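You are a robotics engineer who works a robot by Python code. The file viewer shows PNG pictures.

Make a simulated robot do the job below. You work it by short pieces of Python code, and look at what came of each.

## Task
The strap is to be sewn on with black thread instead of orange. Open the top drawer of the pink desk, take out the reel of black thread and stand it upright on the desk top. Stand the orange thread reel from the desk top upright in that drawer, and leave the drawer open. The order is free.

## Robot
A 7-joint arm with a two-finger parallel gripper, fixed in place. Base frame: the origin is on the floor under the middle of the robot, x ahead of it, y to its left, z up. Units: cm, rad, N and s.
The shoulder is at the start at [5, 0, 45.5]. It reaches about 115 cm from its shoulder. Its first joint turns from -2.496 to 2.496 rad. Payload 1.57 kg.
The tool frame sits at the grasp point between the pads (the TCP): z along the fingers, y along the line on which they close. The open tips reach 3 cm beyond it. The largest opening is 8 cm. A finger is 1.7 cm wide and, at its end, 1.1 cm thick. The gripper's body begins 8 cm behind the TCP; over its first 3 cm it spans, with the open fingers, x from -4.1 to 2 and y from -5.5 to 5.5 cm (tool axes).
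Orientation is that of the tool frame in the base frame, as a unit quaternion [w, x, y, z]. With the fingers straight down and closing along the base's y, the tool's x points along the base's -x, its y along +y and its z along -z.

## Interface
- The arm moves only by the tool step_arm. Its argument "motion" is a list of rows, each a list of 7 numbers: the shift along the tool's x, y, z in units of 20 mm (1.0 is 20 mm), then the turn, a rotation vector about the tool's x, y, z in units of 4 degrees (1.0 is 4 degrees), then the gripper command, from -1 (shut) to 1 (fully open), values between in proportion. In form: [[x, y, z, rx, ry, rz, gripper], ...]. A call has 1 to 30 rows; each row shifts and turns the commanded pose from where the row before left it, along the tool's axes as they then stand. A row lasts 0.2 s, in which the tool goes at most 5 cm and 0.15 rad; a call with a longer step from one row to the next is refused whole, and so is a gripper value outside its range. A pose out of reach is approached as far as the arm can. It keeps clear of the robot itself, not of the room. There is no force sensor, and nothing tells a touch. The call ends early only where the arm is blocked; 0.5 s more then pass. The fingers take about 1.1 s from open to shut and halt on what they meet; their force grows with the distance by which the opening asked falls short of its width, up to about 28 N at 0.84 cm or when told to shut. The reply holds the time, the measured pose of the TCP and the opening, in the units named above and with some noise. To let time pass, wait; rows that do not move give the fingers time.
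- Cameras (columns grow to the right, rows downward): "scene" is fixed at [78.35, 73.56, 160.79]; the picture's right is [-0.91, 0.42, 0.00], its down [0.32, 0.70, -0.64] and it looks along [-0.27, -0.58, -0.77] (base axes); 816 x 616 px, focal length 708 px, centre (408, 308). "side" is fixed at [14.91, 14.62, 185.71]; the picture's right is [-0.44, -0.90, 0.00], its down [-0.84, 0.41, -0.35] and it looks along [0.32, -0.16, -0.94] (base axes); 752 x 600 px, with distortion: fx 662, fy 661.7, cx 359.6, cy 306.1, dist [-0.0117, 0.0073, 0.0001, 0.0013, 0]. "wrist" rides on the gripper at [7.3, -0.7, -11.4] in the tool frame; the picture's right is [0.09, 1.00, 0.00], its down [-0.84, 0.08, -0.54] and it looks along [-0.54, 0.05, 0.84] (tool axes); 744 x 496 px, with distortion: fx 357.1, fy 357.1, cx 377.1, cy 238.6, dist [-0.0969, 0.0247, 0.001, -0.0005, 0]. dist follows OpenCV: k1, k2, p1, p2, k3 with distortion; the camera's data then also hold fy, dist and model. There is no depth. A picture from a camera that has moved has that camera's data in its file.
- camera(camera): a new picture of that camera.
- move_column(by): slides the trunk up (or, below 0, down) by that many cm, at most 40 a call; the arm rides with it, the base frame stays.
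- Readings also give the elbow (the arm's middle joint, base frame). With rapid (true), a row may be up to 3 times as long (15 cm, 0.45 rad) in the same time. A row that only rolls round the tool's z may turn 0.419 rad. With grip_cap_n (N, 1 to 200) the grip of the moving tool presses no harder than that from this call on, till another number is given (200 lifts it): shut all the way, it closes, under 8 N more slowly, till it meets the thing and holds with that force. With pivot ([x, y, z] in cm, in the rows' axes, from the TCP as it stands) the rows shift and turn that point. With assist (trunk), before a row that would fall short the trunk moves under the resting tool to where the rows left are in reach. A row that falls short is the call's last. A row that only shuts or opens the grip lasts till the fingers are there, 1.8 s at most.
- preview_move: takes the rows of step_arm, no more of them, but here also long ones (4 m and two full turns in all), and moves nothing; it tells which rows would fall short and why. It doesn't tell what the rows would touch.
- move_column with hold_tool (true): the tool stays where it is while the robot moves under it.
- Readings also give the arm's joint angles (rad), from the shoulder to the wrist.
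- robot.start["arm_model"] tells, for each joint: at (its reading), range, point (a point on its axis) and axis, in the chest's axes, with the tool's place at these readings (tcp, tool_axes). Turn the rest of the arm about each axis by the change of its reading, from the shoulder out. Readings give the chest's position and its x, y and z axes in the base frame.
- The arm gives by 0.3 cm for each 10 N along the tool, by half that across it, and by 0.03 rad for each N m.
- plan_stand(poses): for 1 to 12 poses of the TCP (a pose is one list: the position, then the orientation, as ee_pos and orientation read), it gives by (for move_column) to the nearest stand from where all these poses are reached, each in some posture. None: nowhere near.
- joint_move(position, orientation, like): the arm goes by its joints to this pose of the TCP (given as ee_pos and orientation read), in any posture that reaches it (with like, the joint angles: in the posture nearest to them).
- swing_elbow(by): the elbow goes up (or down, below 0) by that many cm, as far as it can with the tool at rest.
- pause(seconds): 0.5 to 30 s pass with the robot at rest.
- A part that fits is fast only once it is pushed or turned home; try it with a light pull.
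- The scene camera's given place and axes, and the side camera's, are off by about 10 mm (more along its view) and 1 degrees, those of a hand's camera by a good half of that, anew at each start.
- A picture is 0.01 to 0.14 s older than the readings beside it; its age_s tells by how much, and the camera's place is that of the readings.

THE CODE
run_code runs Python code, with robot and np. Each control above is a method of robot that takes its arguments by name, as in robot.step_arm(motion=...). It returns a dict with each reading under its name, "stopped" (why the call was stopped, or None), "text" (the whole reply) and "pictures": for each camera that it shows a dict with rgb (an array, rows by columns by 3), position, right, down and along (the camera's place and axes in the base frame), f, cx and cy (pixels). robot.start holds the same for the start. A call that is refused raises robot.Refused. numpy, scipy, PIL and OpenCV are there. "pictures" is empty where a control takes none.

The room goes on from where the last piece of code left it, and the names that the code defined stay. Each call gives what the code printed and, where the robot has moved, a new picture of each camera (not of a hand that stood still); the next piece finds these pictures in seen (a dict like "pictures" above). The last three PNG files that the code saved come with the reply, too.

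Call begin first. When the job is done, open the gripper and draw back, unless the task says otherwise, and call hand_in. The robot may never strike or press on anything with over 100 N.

Request:
begin()

```text
The code runs in /workdir/runs/start0.
time: 0.0
ee_pos: [52.96, 8.15, 73.72]
orientation: [-0.001, 0.0, 1.0, 0.0]
opening: 7.99
joint angles: [-0.08, 0.101, -0.054, 0.281, 0.106, 0.572, 0.127]
elbow: [29.28, 5.12, 102.52]
trunk travel left (down, up): [-17.5, 3.5]
chest position: [0.15, 0.11, 53.98]
chest axes: [[1.0, 0.0, -0.0014], [0.0, 1.0, -0.0013], [0.0014, 0.0013, 1.0]]
at 0 s; pictures: scene, wrist, side
```

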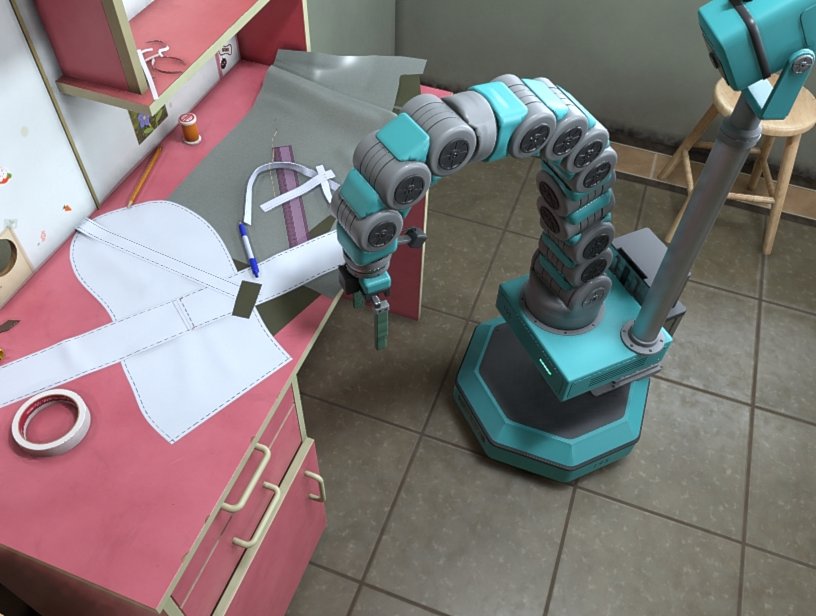

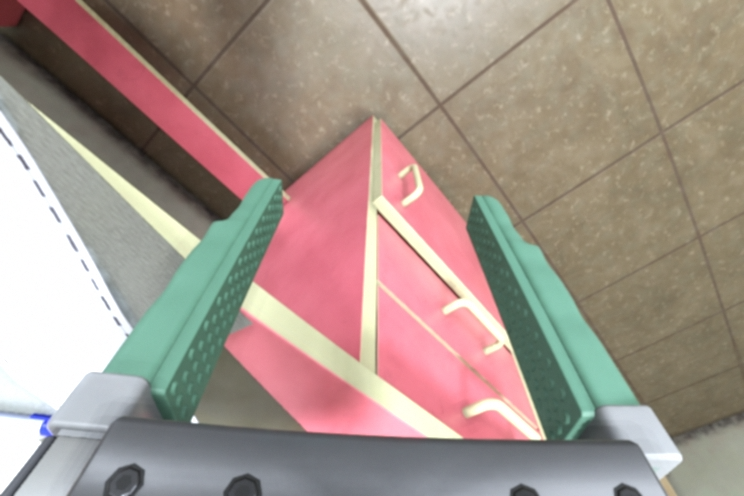

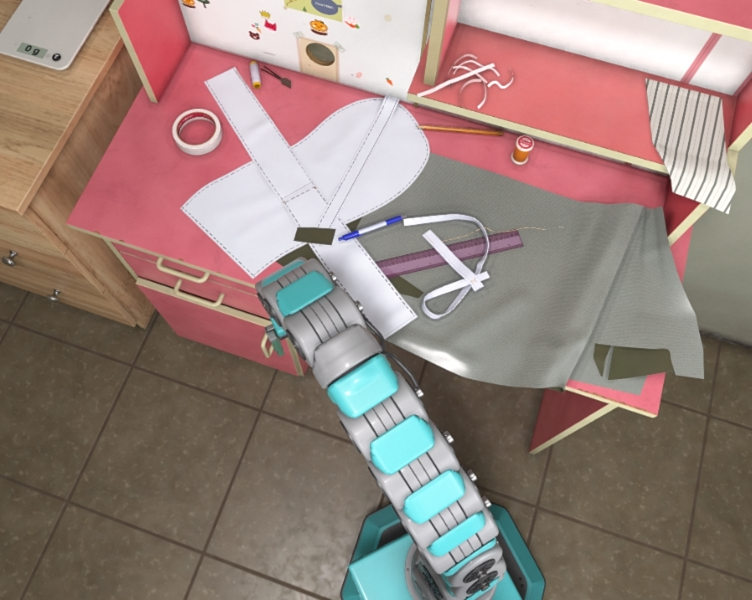

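```python
import cv2, json
from PIL import Image
s=robot.start
print(s.keys())
print(s['text'])
print(s['arm_model'])
for k,p in s['pictures'].items():
    print(k,{a:(b if a!='rgb' else b.shape) for a,b in p.items()})
def crop(p,box,sc,name):
    im=Image.fromarray(p['rgb']).crop(box)
    im=im.resize((int(im.width*sc),int(im.height*sc)),Image.LANCZOS); im.save(name)
crop(s['pictures']['scene'],(140,340,380,616),4,'a.png')
crop(s['pictures']['side'],(50,180,330,400),4,'b.png')
crop(s['pictures']['side'],(400,60,640,260),4,'c.png')
```

```text
dict_keys(['stopped', 'text', 'time', 'ee_pos', 'orientation', 'opening', 'joint angles', 'elbow', 'trunk travel left (down, up)', 'chest position', 'chest axes', 'pictures', 'arm_model'])
time: 0.0
ee_pos: [52.96, 8.15, 73.72]
orientation: [-0.001, 0.0, 1.0, 0.0]
opening: 7.99
joint angles: [-0.08, 0.101, -0.054, 0.281, 0.106, 0.572, 0.127]
elbow: [29.28, 5.12, 102.52]
trunk travel left (down, up): [-17.5, 3.5]
chest position: [0.15, 0.11, 53.98]
chest axes: [[1.0, 0.0, -0.0014], [0.0, 1.0, -0.0013], [0.0014, 0.0013, 1.0]]
{'at': [-0.07994, 0.10036, -0.05463, 0.28047, 0.10577, 0.57194, 0.12793], 'range': [[-2.46091, 2.46091], [-0.41888, 0.64577], [-0.62832, 0.62832], [-0.29671, 0.64577], [-2.86234, 2.86234], [-0.68068, 0.68068], [-3.00197, 3.00197]], 'point': [[4.93, -0.06, -8.47], [7.05, 0.08, 14.25], [11.26, 0.79, 27.99], [29.01, 4.93, 48.44], [36.07, 5.83, 49.5], [52.65, 7.98, 41.41], [52.66, 7.99, 35.41]], 'axis': [[0.0014, 0.0013, -1.0], [-0.2396, 2.9904, 0.0037], [1.9047, 0.1533, -0.5905], [-0.4459, 3.9537, -0.4117], [0.9812, 0.1259, 0.1465], [-0.3825, 2.9755, 0.0043], [0.0018, 0.0017, -1.0]], 'slides': [False, False, False, False, False, False, False], 'tcp': [52.68, 8.01, 19.91], 'tool_axes': [[-1.0, 0.0, -0.0018], [0.0,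 1.0, 0.0017], [0.0018, 0.0017, -1.0]]}
scene {'position': array([ 78.35,  73.56, 160.79]), 'right': array([-0.9092,  0.4165,  0.    ]), 'down': array([ 0.3206,  0.6998, -0.6384]), 'along': array([-0.2659, -0.5804, -0.7697]), 'f': 707.9, 'cx': 408.0, 'cy': 308.0, 'age_s': 0.127, 'rgb': (616, 816, 3)}
wrist {'position': array([45.72,  7.41, 85.15]), 'right': array([-9.210e-02,  9.958e-01, -4.000e-04]), 'down': array([0.8375, 0.0777, 0.5408]), 'along': array([ 0.5386,  0.0495, -0.8411]), 'f': 357.1, 'cx': 377.1, 'cy': 238.6, 'fy': 357.1, 'dist': array([-0.0969,  0.0247,  0.001 , -0.0005,  0.    ]), 'model': 'radial', 'age_s': 0.104, 'rgb': (496, 744, 3)}
side {'position': array([ 14.91,  14.62, 185.71]), 'right': array([-0.4418, -0.8971,  0.    ]), 'down': array([-0.8396,  0.4135, -0.3523]), 'along': array([ 0.316 , -0.1556, -0.9359]), 'f': 662.0, 'cx': 359.6, 'cy': 306.1, 'fy': 661.7, 'dist': array([-0.0117,  0.0073,  0.0001,  0.0013,  0.    ]), 'model': 'radial', 'age_s': 0.1, 'rgb': (600, 752, 3)}
at 0 s; pictures: a.png, b.png, c.png
```

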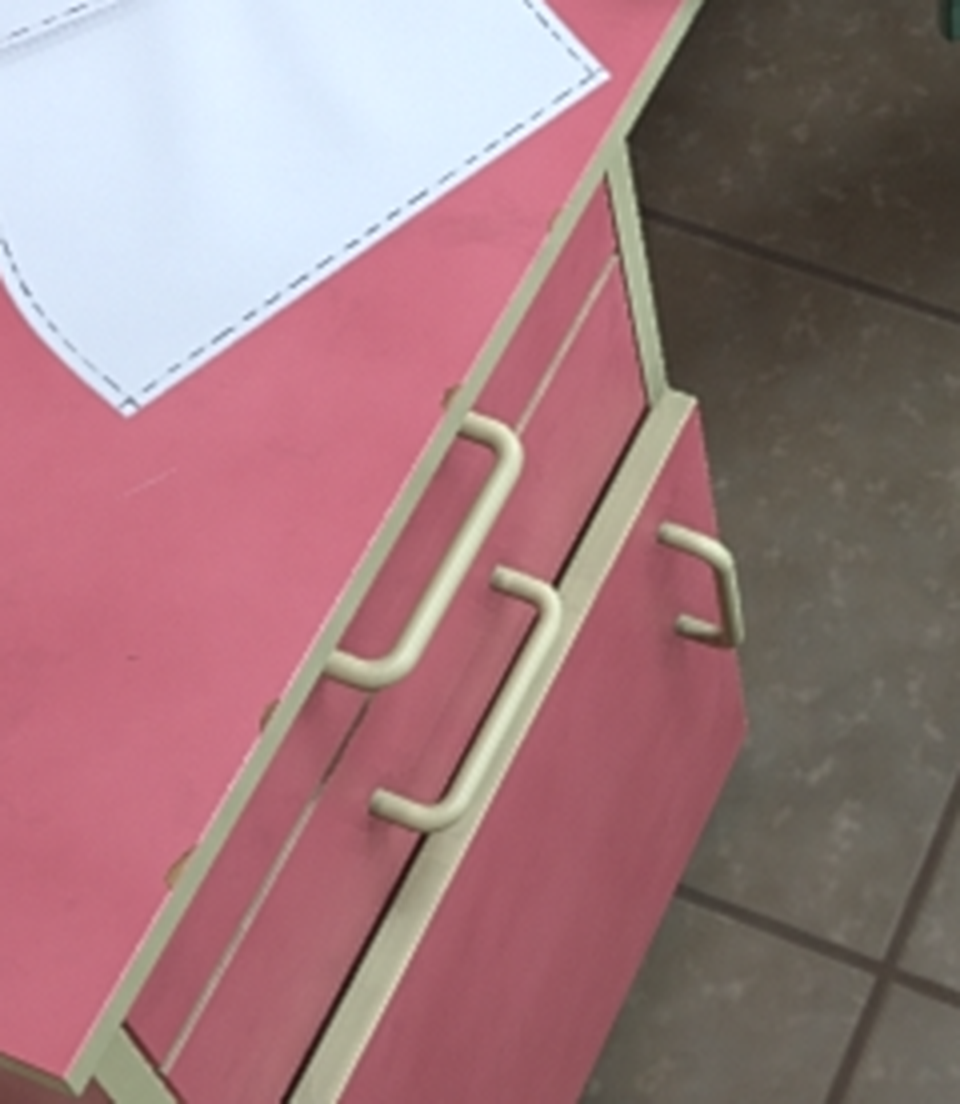

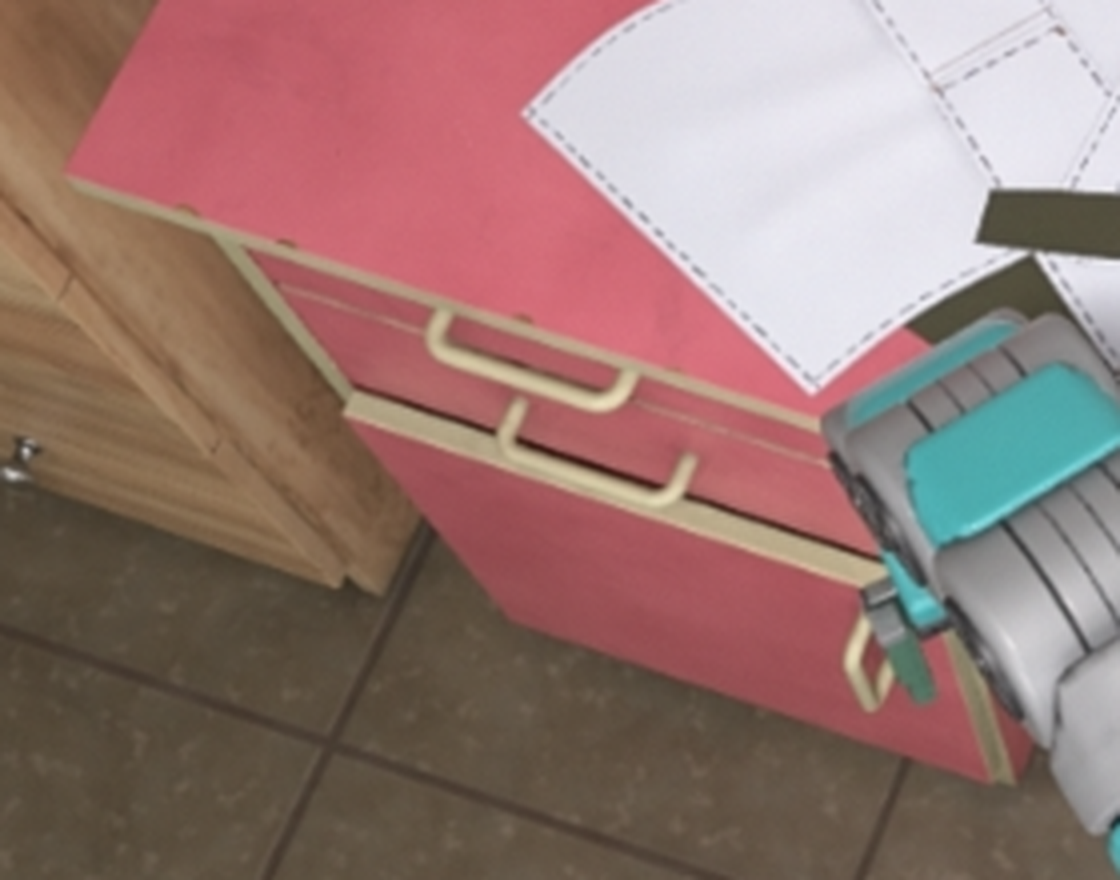

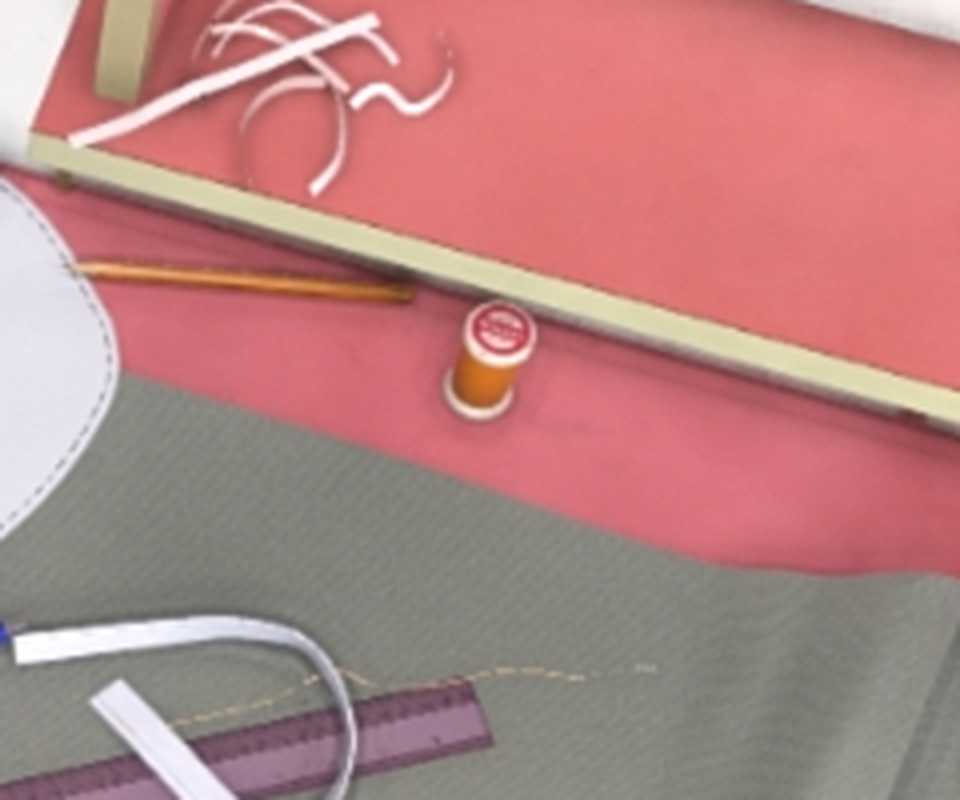

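```python
from scipy.spatial.transform import Rotation as R
np.set_printoptions(precision=2,suppress=True,linewidth=150)
def Kd(p):
    return np.array([[p['f'],0,p['cx']],[0,p.get('fy',p['f']),p['cy']],[0,0,1.]]), np.array(p.get('dist',np.zeros(5)),float)
def ray(p,uv):
    K,d=Kd(p)
    x=cv2.undistortPointsIter(np.array([[uv]],float),K,d,None,None,(3,100,1e-9))[0,0]
    v=x[0]*np.array(p['right'])+x[1]*np.array(p['down'])+np.array(p['along'])
    return np.array(p['position'],float),v/np.linalg.norm(v)
def proj(p,X):
    K,d=Kd(p); X=np.atleast_2d(X).astype(float)
    M=np.array([p['right'],p['down'],p['along']])
    c=(X-p['position'])@M.T
    return cv2.projectPoints(c,np.zeros(3),np.zeros(3),K,d)[0][:,0]
def tri(*obs):
    A=np.zeros((3,3));b=np.zeros(3);rs=[]
    for p,uv in obs:
        o,v=ray(p,uv);M=np.eye(3)-np.outer(v,v);A+=M;b+=M@o;rs.append((o,M))
    X=np.linalg.solve(A,b)
    return X,np.array([np.linalg.norm(M@(X-o)) for o,M in rs])
def onz(p,uv,z):
    o,v=ray(p,uv);return o+v*(z-o[2])/v[2]
P0=s['pictures'];sc=P0['scene'];sd=P0['side'];wr=P0['wrist']
pts={'deskcorner':((140+75/4,340+1078/4),(50+68/4,180+177/4)),
'cloth1':((140+130/4,340+416/4),(50+523/4,180+113/4)),
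'cloth2':((140+609/4,340+75/4),(50+813/4,180+395/4)),
'h1 L':((140+385/4,340+677/4),(50+437/4,180+348/4)),
'h1 R':((140+512/4,340+445/4),(50+612/4,180+403/4)),
'h2 L base':((140+375/4,340+800/4),(50+521/4,180+402/4)),
'h2 R base':((140+497/4,340+576/4),(50+689/4,180+457/4)),
'h2 L':((140+447/4,340+818/4),(50+506/4,180+447/4)),
'h2 R':((140+550/4,340+600/4),(50+670/4,180+498/4)),
'reel top':((187,118),(525,143)),
'pen tip':((257,276),(340,239)),
'shelf corner':((150,106),(408,93)),
'tape':((50,420),(196,128)),
}
for k,(a,b) in pts.items(): print(k,*tri((sc,a),(sd,b)))
print(tri((sc,(140+497/4,340+576/4)),(sd,(50+689/4,180+457/4)),(wr,(447,311))))
crop(sc,(40,0,340,220),4,'a.png')
```

```text
deskcorner [93.6  38.22 73.2 ] [1. 1.]
cloth1 [87.1  17.33 73.54] [1.11 1.11]
cloth2 [67.42 10.42 73.35] [1.21 1.21]
h1 L [81.99 26.02 65.08] [1.31 1.31]
h1 R [75.17 19.23 65.32] [1.29 1.29]
h2 L base [84.24 24.2  51.85] [1.49 1.49]
h2 R base [77.08 17.1  51.88] [1.48 1.48]
h2 L [81.99 25.95 51.8 ] [1.36 1.36]
h2 R [75.41 18.92 51.65] [1.49 1.49]
reel top [ 68.14 -46.98  79.19] [1.5 1.5]
pen tip [67.42 -7.35 74.03] [1.22 1.22]
shelf corner [ 74.9  -23.72  98.49] [1.09 1.09]
tape [101.27   8.23  75.91] [1.1 1.1]
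(array([76.61, 17.92, 53.02]), array([1.96, 1.23, 1.11]))
at 0 s; pictures: a.png
```

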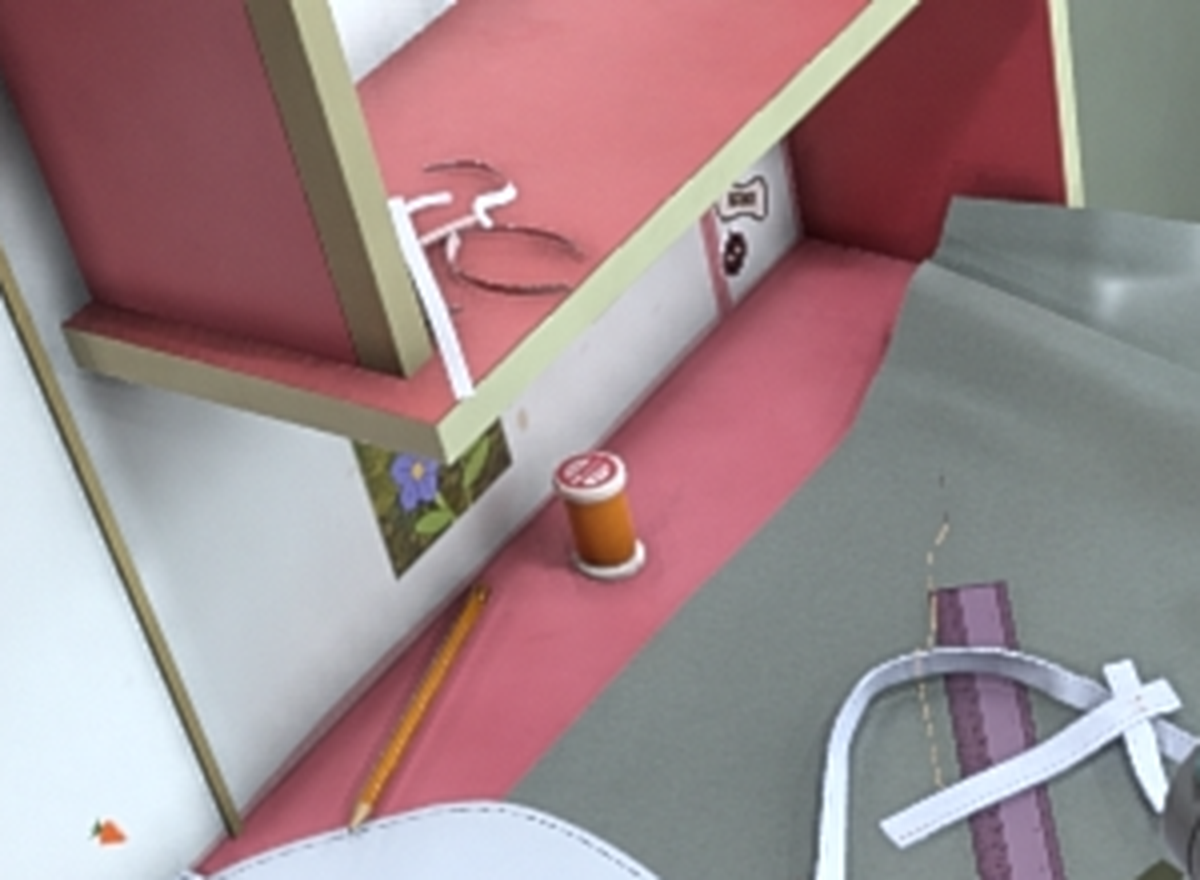

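```python
st=dict(s)
def q2R(q): return R.from_quat([q[1],q[2],q[3],q[0]])
def R2q(r):
    q=r.as_quat(); return [float(q[3]),float(q[0]),float(q[1]),float(q[2])]
def cur(): return np.array(st['ee_pos'],float),q2R(st['orientation'])
E=np.array([1,1,0])/2**.5; D=np.array([1,-1,0])/2**.5; Z=np.array([0,0,1.])
def W(e,d,z): return e*E+d*D+z*Z
def L(X): X=np.array(X); return np.stack([X@E,X@D,X@Z],-1)
def mkR(zt,yt):
    zt=np.array(zt,float);zt/=np.linalg.norm(zt);yt=np.array(yt,float);yt=yt-zt*(yt@zt);yt/=np.linalg.norm(yt)
    return R.from_matrix(np.stack([np.cross(yt,zt),yt,zt],1))
def rows_to(p0,r0,p1,r1,g,step=2.5,rs=0.1,ease=False):
    dv=(r0.inv()*r1).as_rotvec(); n=int(max(1,np.ceil(np.linalg.norm(p1-p0)/step),np.ceil(np.linalg.norm(dv)/rs)))
    ts=np.linspace(0,1,n+1)
    if ease:
        n=int(np.ceil(n*1.57)); ts=(1-np.cos(np.linspace(0,np.pi,n+1)))/2
    out=[]
    for i in range(n):
        ra=r0*R.from_rotvec(dv*ts[i]);dt=ts[i+1]-ts[i]
        out.append([*map(float,ra.inv().apply((p1-p0)*dt)/2),*map(float,dv*dt/np.radians(4)),float(g)])
    return out
G=1.0
def upd(r):
    global st
    st=dict(st); st.update({k:v for k,v in r.items() if k!='pictures'})
    return r
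def show():
    p,r=cur();M=r.as_matrix()
    print('t',st['time'],'pos',p,'L',L(p),'xL',L(M[:,0]),'yL',L(M[:,1]),'zL',L(M[:,2]),'open',st['opening'],'q',st['joint angles'],'elbow L',L(st['elbow']),'stopped',st['stopped'])
def run(rows,**kw):
    for i in range(0,len(rows),30):
        r=upd(robot.step_arm(motion=rows[i:i+30],**kw))
        if r['stopped']:
            print('STOPPED',r['text']);return False
    return True
def path(wps,start=None,**kw):
    p,r=start or cur();rows=[]
    for p1,r1 in wps:
        if r1 is None:r1=r
        p1=np.array(p1,float)
        rows+=rows_to(p,r,p1,r1,G,**kw);p,r=p1,r1
    return rows
def go(p1,r1=None,**kw):
    ok=run(path([(p1,r1)],**kw));show();return ok
def prev(wps,**kw):
    rows=path(wps,step=kw.get('step',8),rs=kw.get('rs',.3))
    r=robot.preview_move(motion=rows);print(len(rows),r['text']);return r
def pose(p,r): return [*map(float,p),*R2q(r)]
for k in ['h1 L','h1 R','h2 L base','h2 R base','deskcorner','reel top','shelf corner']:
    print(k,L(tri((sc,pts[k][0]),(sd,pts[k][1]))[0]))
for pit in (0,20):
  for sg in (1,-1):
    a=np.radians(pit);r1=mkR(D*np.cos(a)-Z*np.sin(a),sg*Z)
    print(pit,sg)
    prev([(W(62,22,72),None),(W(71.5,22,68),r1),(W(71.5,39,65),r1),(W(71.5,8,65),r1)])
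    print(robot.plan_stand(poses=[pose(W(71.5,d,65),r1) for d in (39,25,8,0)])['text'])
```

```text
h1 L [76.37 39.58 65.08]
h1 R [66.75 39.56 65.32]
h2 L base [76.68 42.45 51.85]
h2 R base [66.6  42.41 51.88]
deskcorner [93.22 39.16 73.2 ]
reel top [14.96 81.4  79.19]
shelf corner [36.19 69.73 98.49]
0 1
19 would fall short: row 11, 12, 13, 14, 15, 16, 17, 18, 19 (row 11: joint 3, 7 at its end (1 is at the shoulder); short by 1.0 cm and 0.244 rad; another posture of the arm reaches the last pose; with assist the robot looks for a place from which the rows are in reach)
by: 0.0
0 -1
16 every row is in reach
by: 0.0
20 1
19 would fall short: row 12, 13, 17, 18, 19 (row 12: joint 6, 7 at its end (1 is at the shoulder); short by 0.4 cm and 0.087 rad; another posture of the arm reaches the last pose; with assist the robot looks for a place from which the rows are in reach)
by: 0.0
20 -1
15 every row is in reach
by: 0.0
at 0 s; pictures: scene, wrist, side
```

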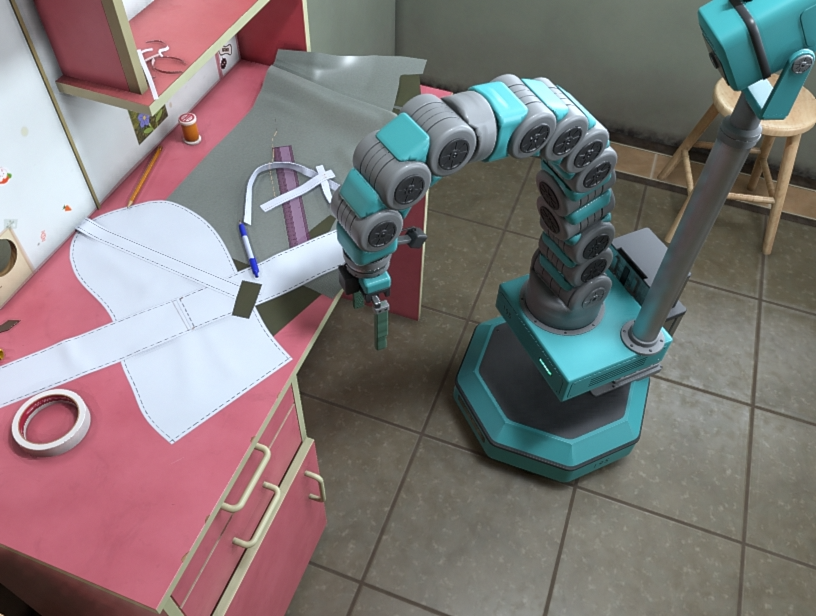

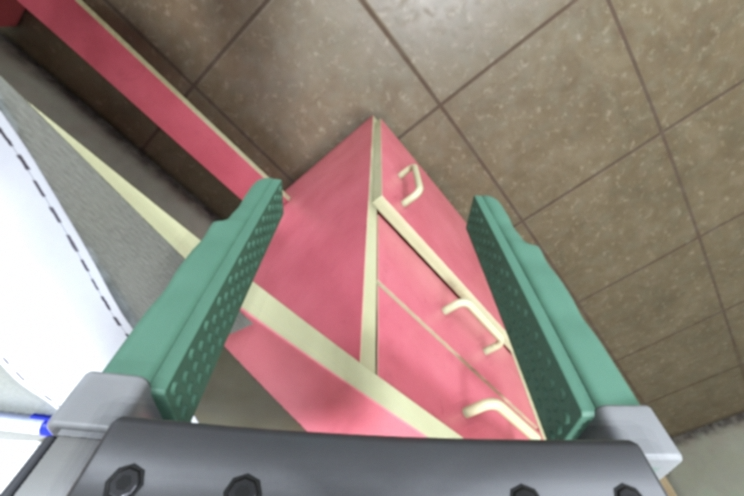

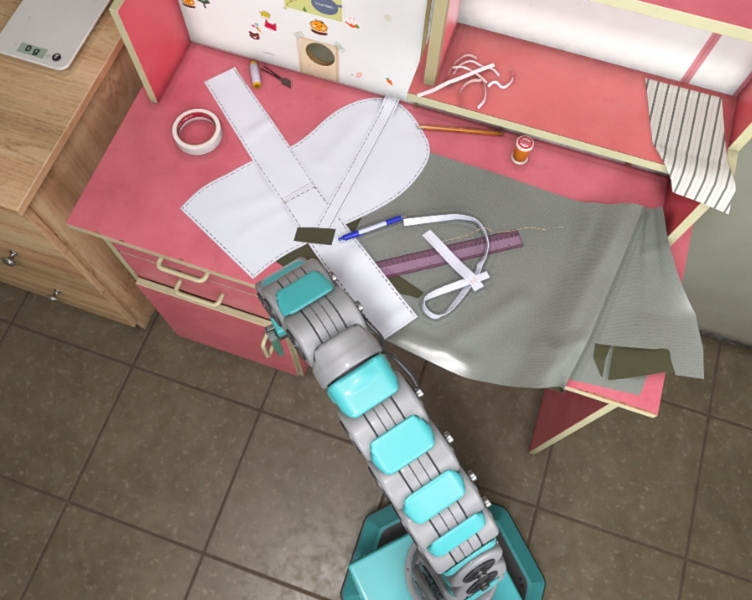

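```python
views=[]
def snap(names=('wrist','scene','side'),tag=''):
    v={'tag':tag}
    for n in names:
        r=robot.camera(camera=n); v[n]=r['pictures'][n]
        if 'ee_pos' in r: upd(r)
    v['pose']=cur(); views.append(v); return v
views.append({'tag':'start','wrist':wr,'scene':sc,'side':sd,'pose':cur()})
a=np.radians(15);Rh=mkR(D*np.cos(a)-Z*np.sin(a),-Z)
go(W(58,22,74),ease=True)
go(W(71.5,22,70),Rh,ease=True)
v1=snap()
```

```text
t 3.5 pos [56.35 25.41 74.03] L [57.81 21.88 74.03] xL [-0.71 -0.71  0.  ] yL [ 0.71 -0.71  0.  ] zL [-0. -0. -1.] open 7.99 q [-0.208, 0.199, -0.134, 0.141, 0.239, 0.651, 0.452] elbow L [34.86 14.11 98.24] stopped None
t 8.5 pos [66.2  35.12 69.95] L [71.64 21.98 69.95] xL [-1.  0.  0.] yL [-0.   -0.26 -0.97] zL [ 0.    0.97 -0.26] open 7.99 q [-0.483, 0.332, -0.333, 0.141, -0.935, 0.595, 0.155] elbow L [47.48 -3.27 80.8 ] stopped None
at 9 s; pictures: scene, wrist, side
```

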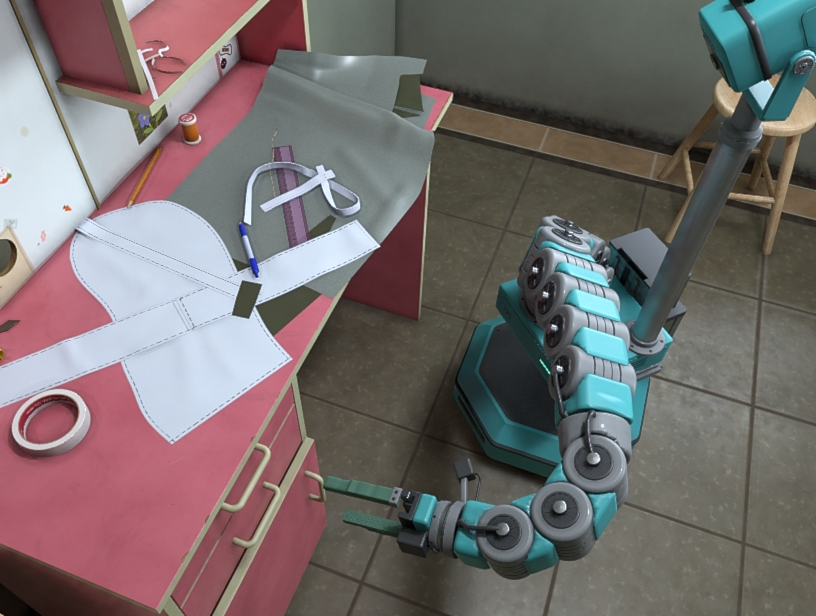

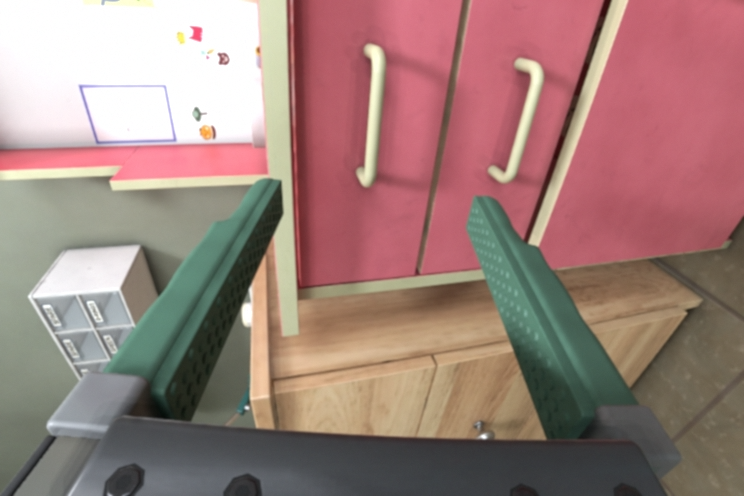

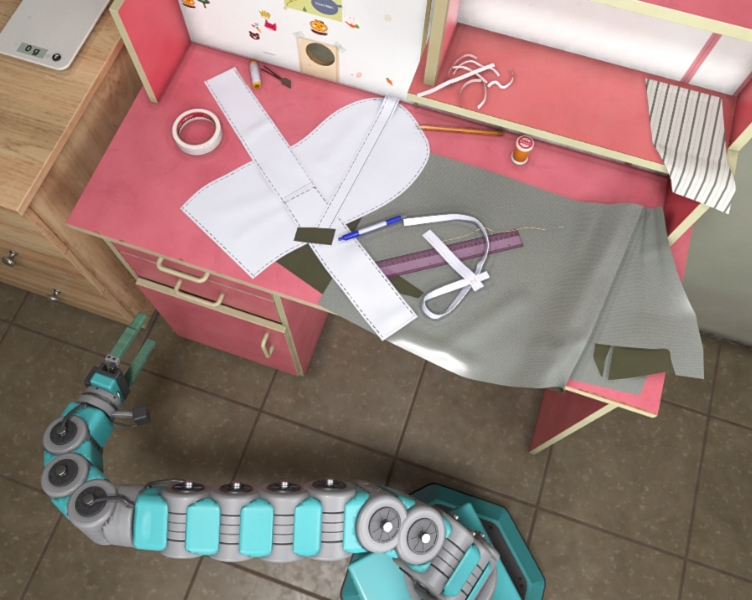

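```python
def Rp(pit,yaw=0,roll=0):
    # pit: down tilt; yaw: about Z from D; roll 0: y down (camera to -E)
    a=np.radians(pit);r=mkR(D*np.cos(a)-Z*np.sin(a),-Z*np.cos(a)-D*np.sin(a))
    return R.from_rotvec(Z*np.radians(yaw))*r*R.from_rotvec([0,0,np.radians(roll)])
go(W(77,27,63),Rp(5),ease=True);v2=snap()
go(W(68,27,78),Rp(30,10,20),ease=True);v3=snap()
go(W(70,26,80),Rp(30,15,75),ease=True);v4=snap()
for i,v in enumerate((v2,v3,v4)):Image.fromarray(v['wrist']['rgb']).save(f'{"abc"[i]}.png')
```

```text
t 10.5 pos [73.65 35.4  63.1 ] L [77.11 27.05 63.1 ] xL [-1. -0. -0.] yL [ 0.   -0.09 -1.  ] zL [-0.    1.   -0.09] open 7.99 q [-0.452, 0.456, -0.309, 0.073, -1.326, 0.606, 0.159] elbow L [52.92  1.   69.34] stopped None
t 13.2 pos [67.18 28.94 78.05] L [67.97 27.04 78.05] xL [-0.96 -0.   -0.3 ] yL [ 0.25 -0.52 -0.81] zL [ 0.15  0.85 -0.5 ] open 7.99 q [-0.478, 0.213, -0.232, 0.209, -0.665, 0.478, 0.232] elbow L [40.08  1.13 93.17] stopped None
t 16.6 pos [67.78 31.02 79.87] L [69.86 25.99 79.87] xL [-0.38 -0.4  -0.84] yL [ 0.9  -0.37 -0.23] zL [ 0.22  0.84 -0.5 ] open 7.99 q [-0.384, 0.215, -0.286, 0.178, -0.569, 0.476, 1.086] elbow L [40.02  0.74 92.55] stopped None
at 17 s; pictures: scene, wrist, side, a.png, b.png, c.png
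```

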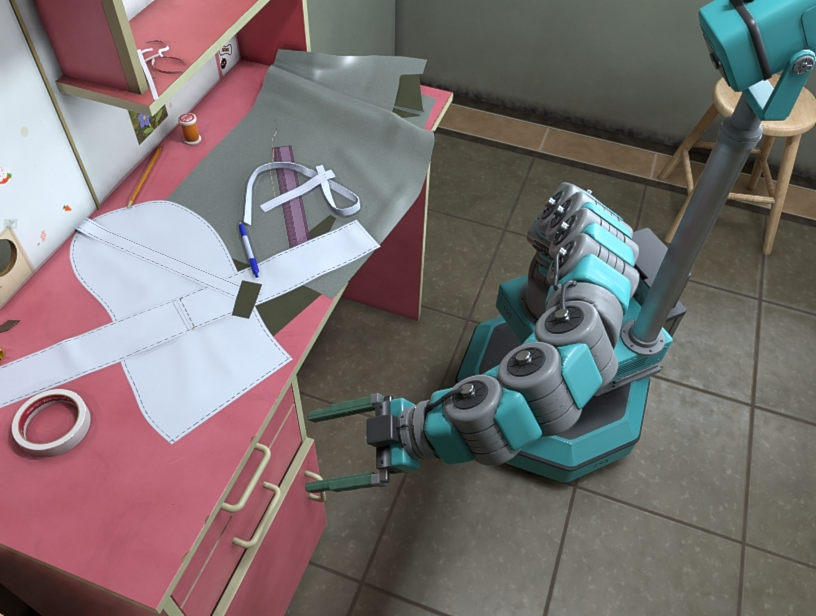

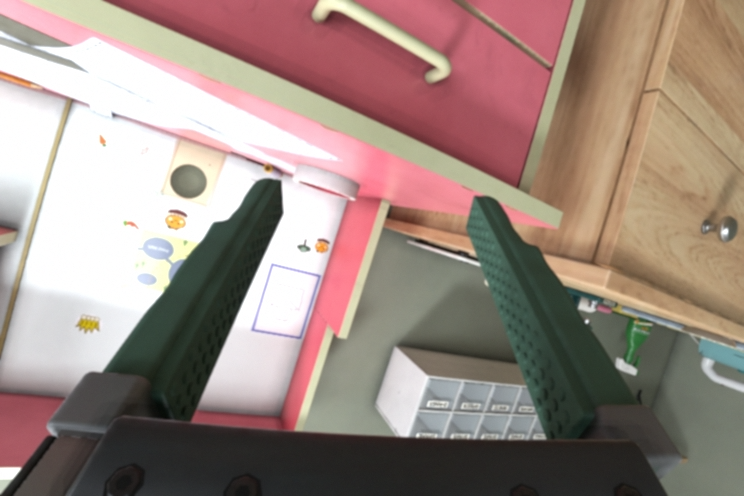

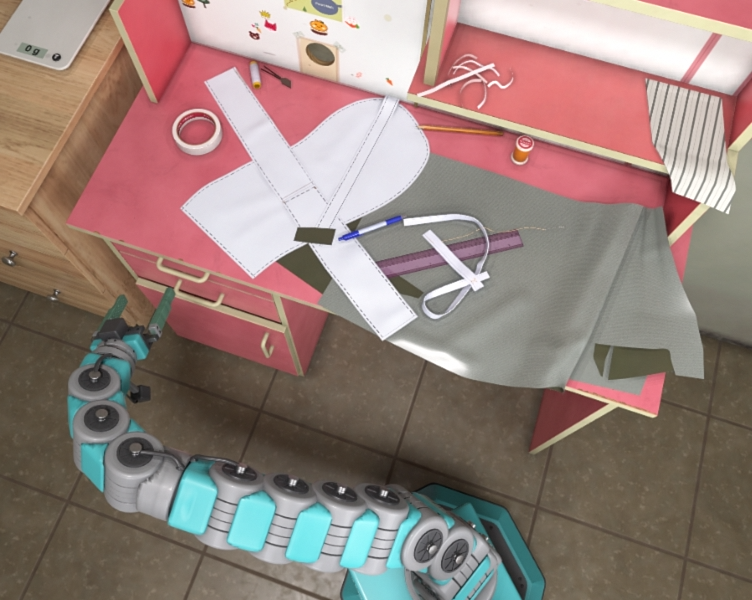

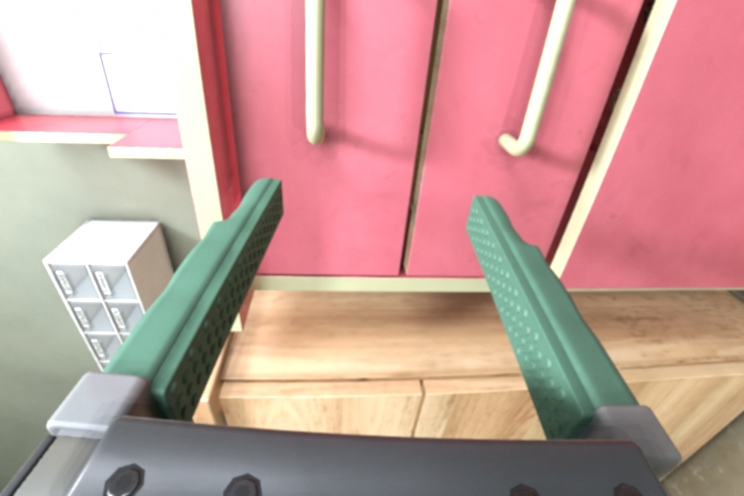

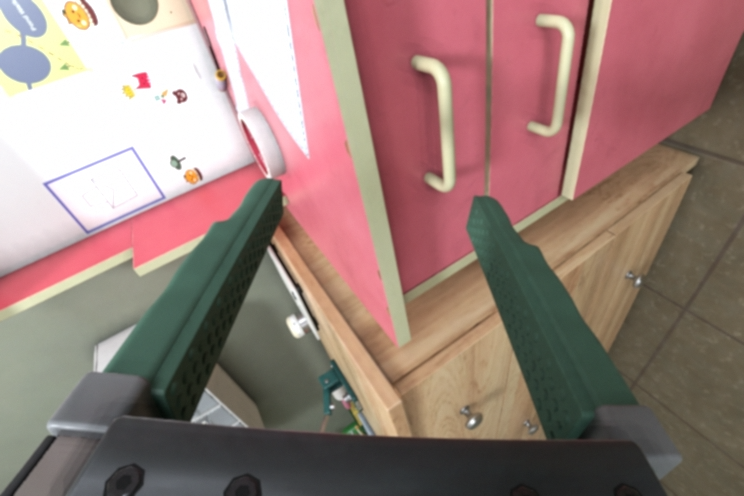

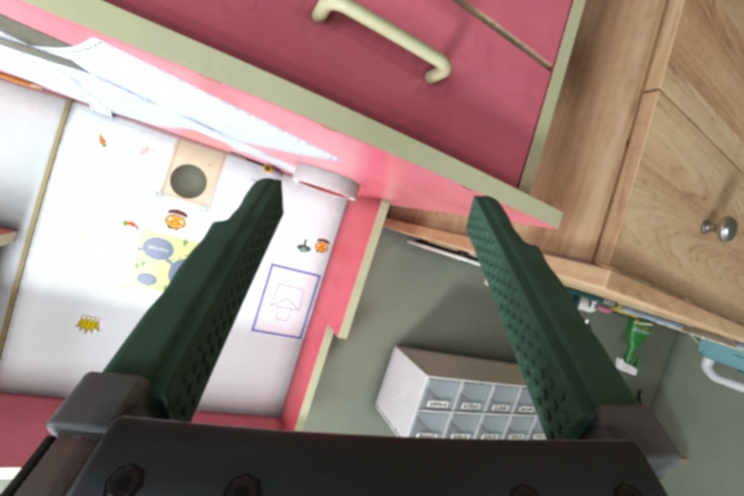

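```python
from PIL import ImageDraw
def zoom(p,box,scl,marks=(),grid=10):
    im=Image.fromarray(p['rgb']).crop(box);im=im.resize((int(im.width*scl),int(im.height*scl)),Image.BICUBIC)
    d=ImageDraw.Draw(im)
    f=lambda u,v:((u+.5-box[0])*scl,(v+.5-box[1])*scl)
    if grid:
        for u in range(-(-box[0]//grid)*grid,box[2],grid):
            x,_=f(u,0);d.line([x,0,x,6],fill='yellow');d.text((x+1,6),str(u),fill='yellow')
        for v in range(-(-box[1]//grid)*grid,box[3],grid):
            _,y=f(0,v);d.line([0,y,6,y],fill='yellow');d.text((7,y-5),str(v),fill='yellow')
    for u,v in marks:
        x,y=f(u,v);d.ellipse([x-2,y-2,x+2,y+2],outline='blue',fill='cyan')
    return im
def sheet(ims,name,cols=2):
    w=max(i.width for i in ims);h=max(i.height for i in ims);rows=-(-len(ims)//cols)
    S=Image.new('RGB',(w*cols,h*rows))
    for k,i in enumerate(ims):S.paste(i,((k%cols)*w,(k//cols)*h))
    S.save(name)
def tips(v,op=8):
    p,r=v['pose'];return p+r.apply([[x,y*op/2,3] for y in(-1,1) for x in(-.85,.85)])
print(proj(v1['wrist'],tips(v1)))
sheet([zoom(v1['wrist'],(230,160,310,240),7,proj(v1['wrist'],tips(v1))),zoom(v1['wrist'],(445,170,525,250),7,proj(v1['wrist'],tips(v1)))],'a.png')
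for nm,cam in (('b.png','scene'),('c.png','side')):
    ims=[]
    for v in views:
        m=proj(v[cam],tips(v));c=m.mean(0).astype(int)
        ims.append(zoom(v[cam],(c[0]-45,c[1]-50,c[0]+45,c[1]+50),5,m))
    sheet(ims,nm,3)
```

```text
[[289.59 210.92]
 [288.19 176.61]
 [461.11 224.69]
 [469.23 191.99]]
at 17 s; pictures: a.png, b.png, c.png
```

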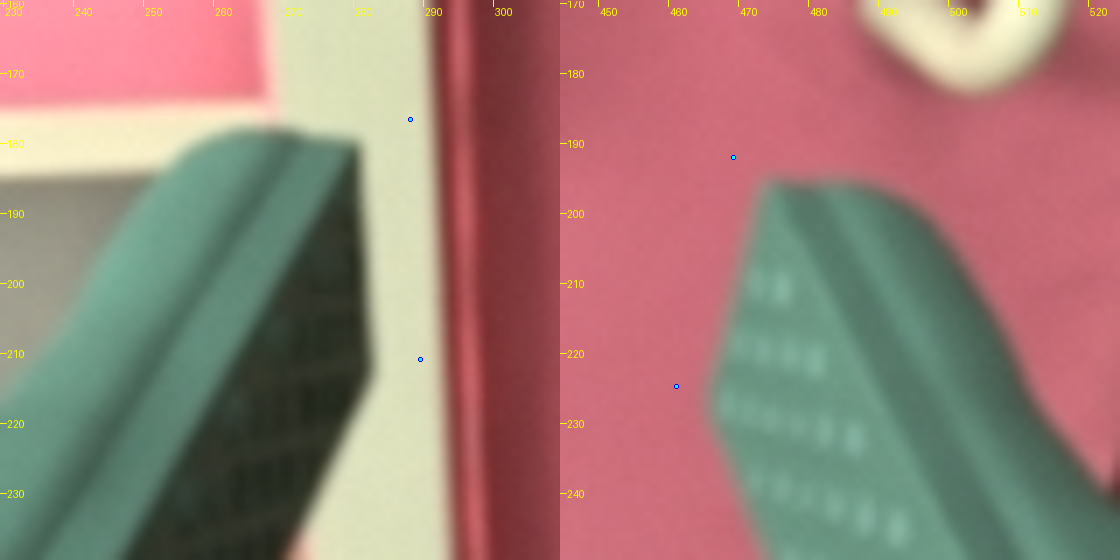

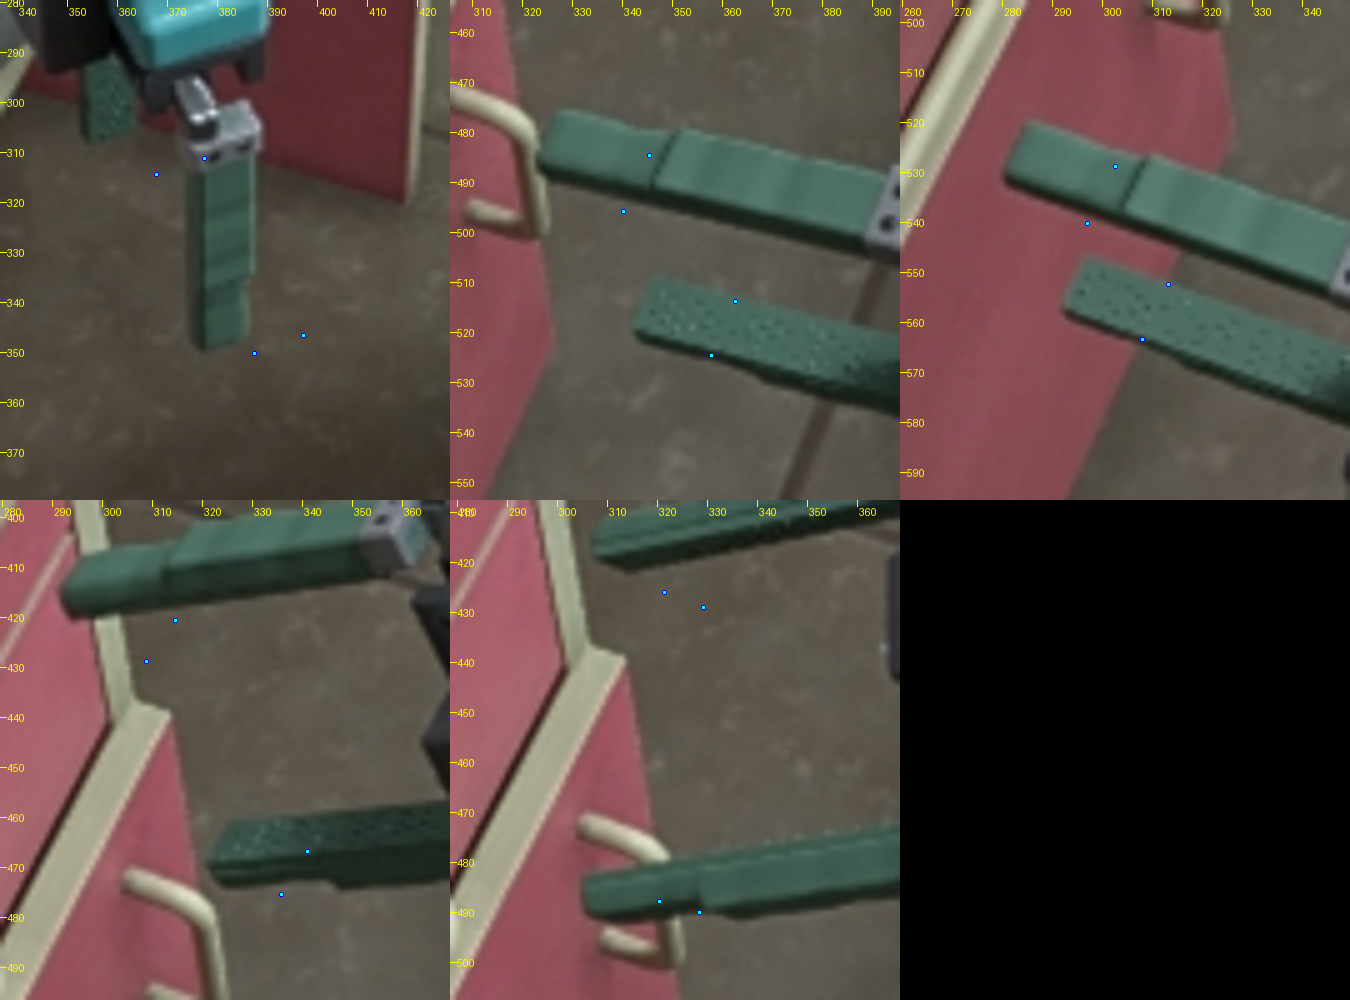

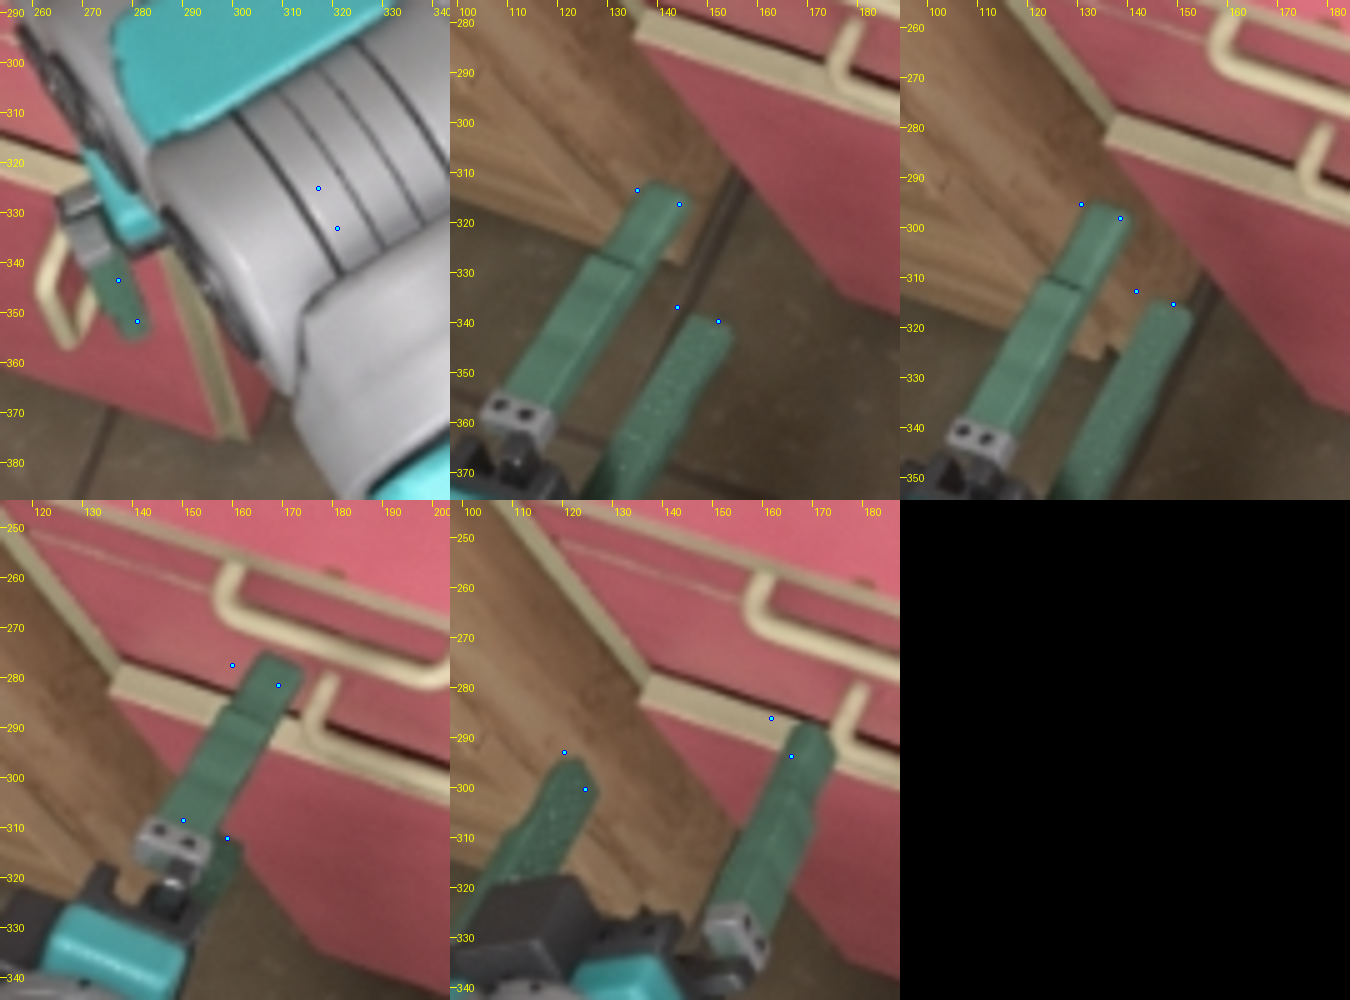

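```python
go(W(66,26,92),Rp(25,0,-30),ease=True)
go(W(66,36,94),Rp(20,-5,-90),ease=True);v5=snap()
prev([(W(40,42,98),Rp(20,-10,-90)),(W(18,50,92),Rp(15,0,-90))])
Image.fromarray(v5['wrist']['rgb']).save('a.png')
```

```text
t 23.4 pos [64.93 28.22 92.1 ] L [65.87 25.96 92.1 ] xL [-0.87  0.21  0.45] yL [-0.49 -0.37 -0.79] zL [ 0.    0.91 -0.42] open 7.99 q [-0.82, 0.316, -0.049, 0.0, -1.213, 0.646, -1.044] elbow L [45.03 -1.07 91.37] stopped None
t 24.6 pos [65.7  27.17 92.29] L [65.67 27.24 92.29] xL [-0.81  0.24  0.54] yL [-0.59 -0.34 -0.73] zL [-0.01  0.91 -0.42] open 7.99 q [-0.791, 0.328, -0.054, -0.019, -1.223, 0.649, -1.208] elbow L [45.33 -0.08 90.74] stopped None
8 every row is in reach
at 25 s; pictures: scene, wrist, side, a.png
```

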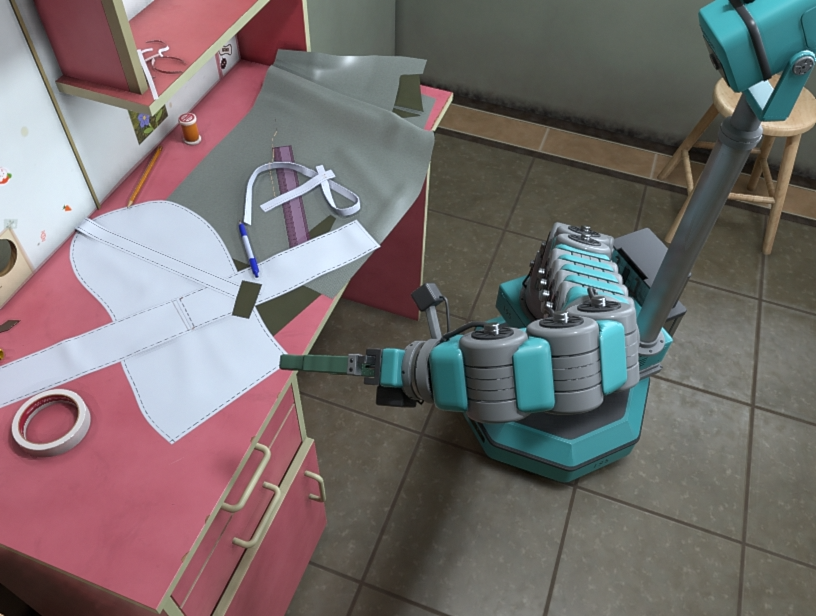

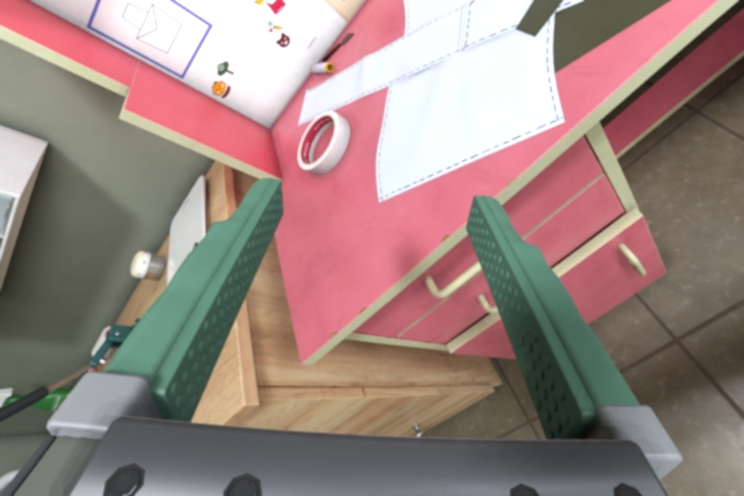

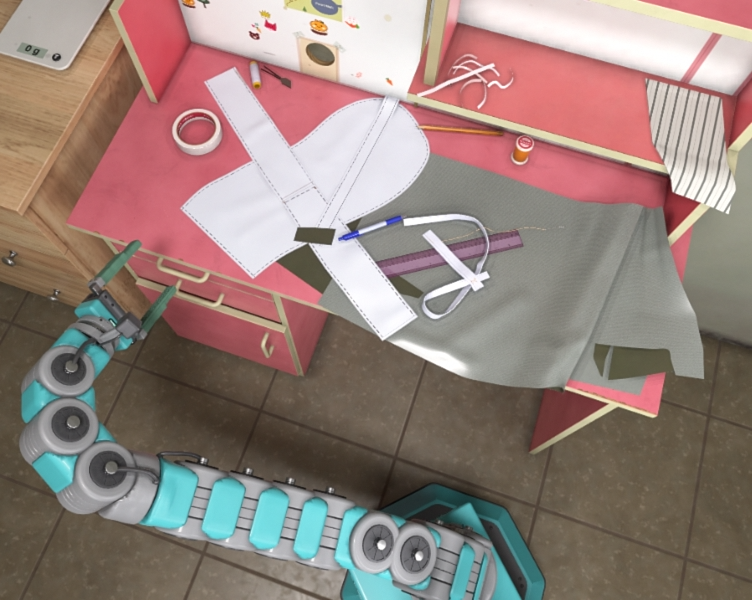

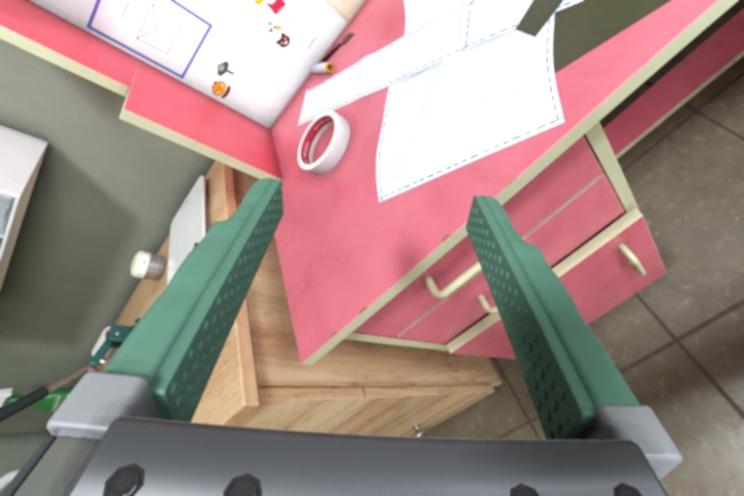

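```python
print(st['text'])
def go(p1,r1=None,check=True,**kw):
    kw.setdefault('ease',True)
    ex={k:kw.pop(k) for k in ('grip_cap_n',) if k in kw}
    if r1 is None:r1=cur()[1]
    rows=path([(p1,r1)],**kw)
    if check:
        t=robot.preview_move(motion=path([(p1,r1)],step=5,rs=.2))['text']
        if 'every row is in reach' not in t: raise RuntimeError(t)
    ok=run(rows,**ex);show()
    p,r=cur();ep=np.linalg.norm(p-p1);er=(r.inv()*r1).magnitude()
    if not ok or ep>0.8 or er>0.05: raise RuntimeError(f'short {ep:.2f} {er:.3f} '+st['text'])
go(W(44,40,98),Rp(22,-5,-80));v6=snap()
go(W(18,50,92),Rp(12,0,-90));v7=snap()
Image.fromarray(v6['wrist']['rgb']).save('a.png')
```

```text
time: 24.6
ee_pos: [65.7, 27.17, 92.29]
orientation: [0.037, -0.547, 0.641, -0.537]
opening: 7.99
joint angles: [-0.791, 0.328, -0.054, -0.019, -1.223, 0.649, -1.208]
elbow: [32.0, 32.11, 90.74]
out of reach, approached as far as the arm can: row 5 (row 5: joint 6 at its end (1 is at the shoulder); short by 0.7 cm and 0.07 rad)
joints allow a turn about the tool's z of: [4.189, -1.745]
trunk travel left (down, up): [-17.5, 3.5]
chest position: [0.08, 0.28, 53.97]
chest axes: [[1.0, 0.0, -0.0017], [0.0, 1.0, -0.0032], [0.0017, 0.0032, 1.0]]
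t 28.7 pos [59.57  3.1  97.81] L [44.31 39.93 97.81] xL [-0.21  0.35  0.91] yL [-0.97 -0.15 -0.16] zL [-0.08  0.92 -0.38] open 7.99 q [-0.689, 0.068, 0.04, 0.283, -1.265, 0.538, -1.621] elbow L [ 23.45   7.76 104.3 ] stopped None
t 33.6 pos [ 48.   -22.82  92.17] L [17.8  50.08 92.17] xL [0.01 0.21 0.98] yL [-1.    0.    0.01] zL [-0.    0.98 -0.21] open 7.99 q [0.002, -0.131, 0.154, 0.543, -1.733, 0.312, -1.499] elbow L [  0.72   9.26 102.35] stopped None
at 34 s; pictures: scene, wrist, side, a.png
```

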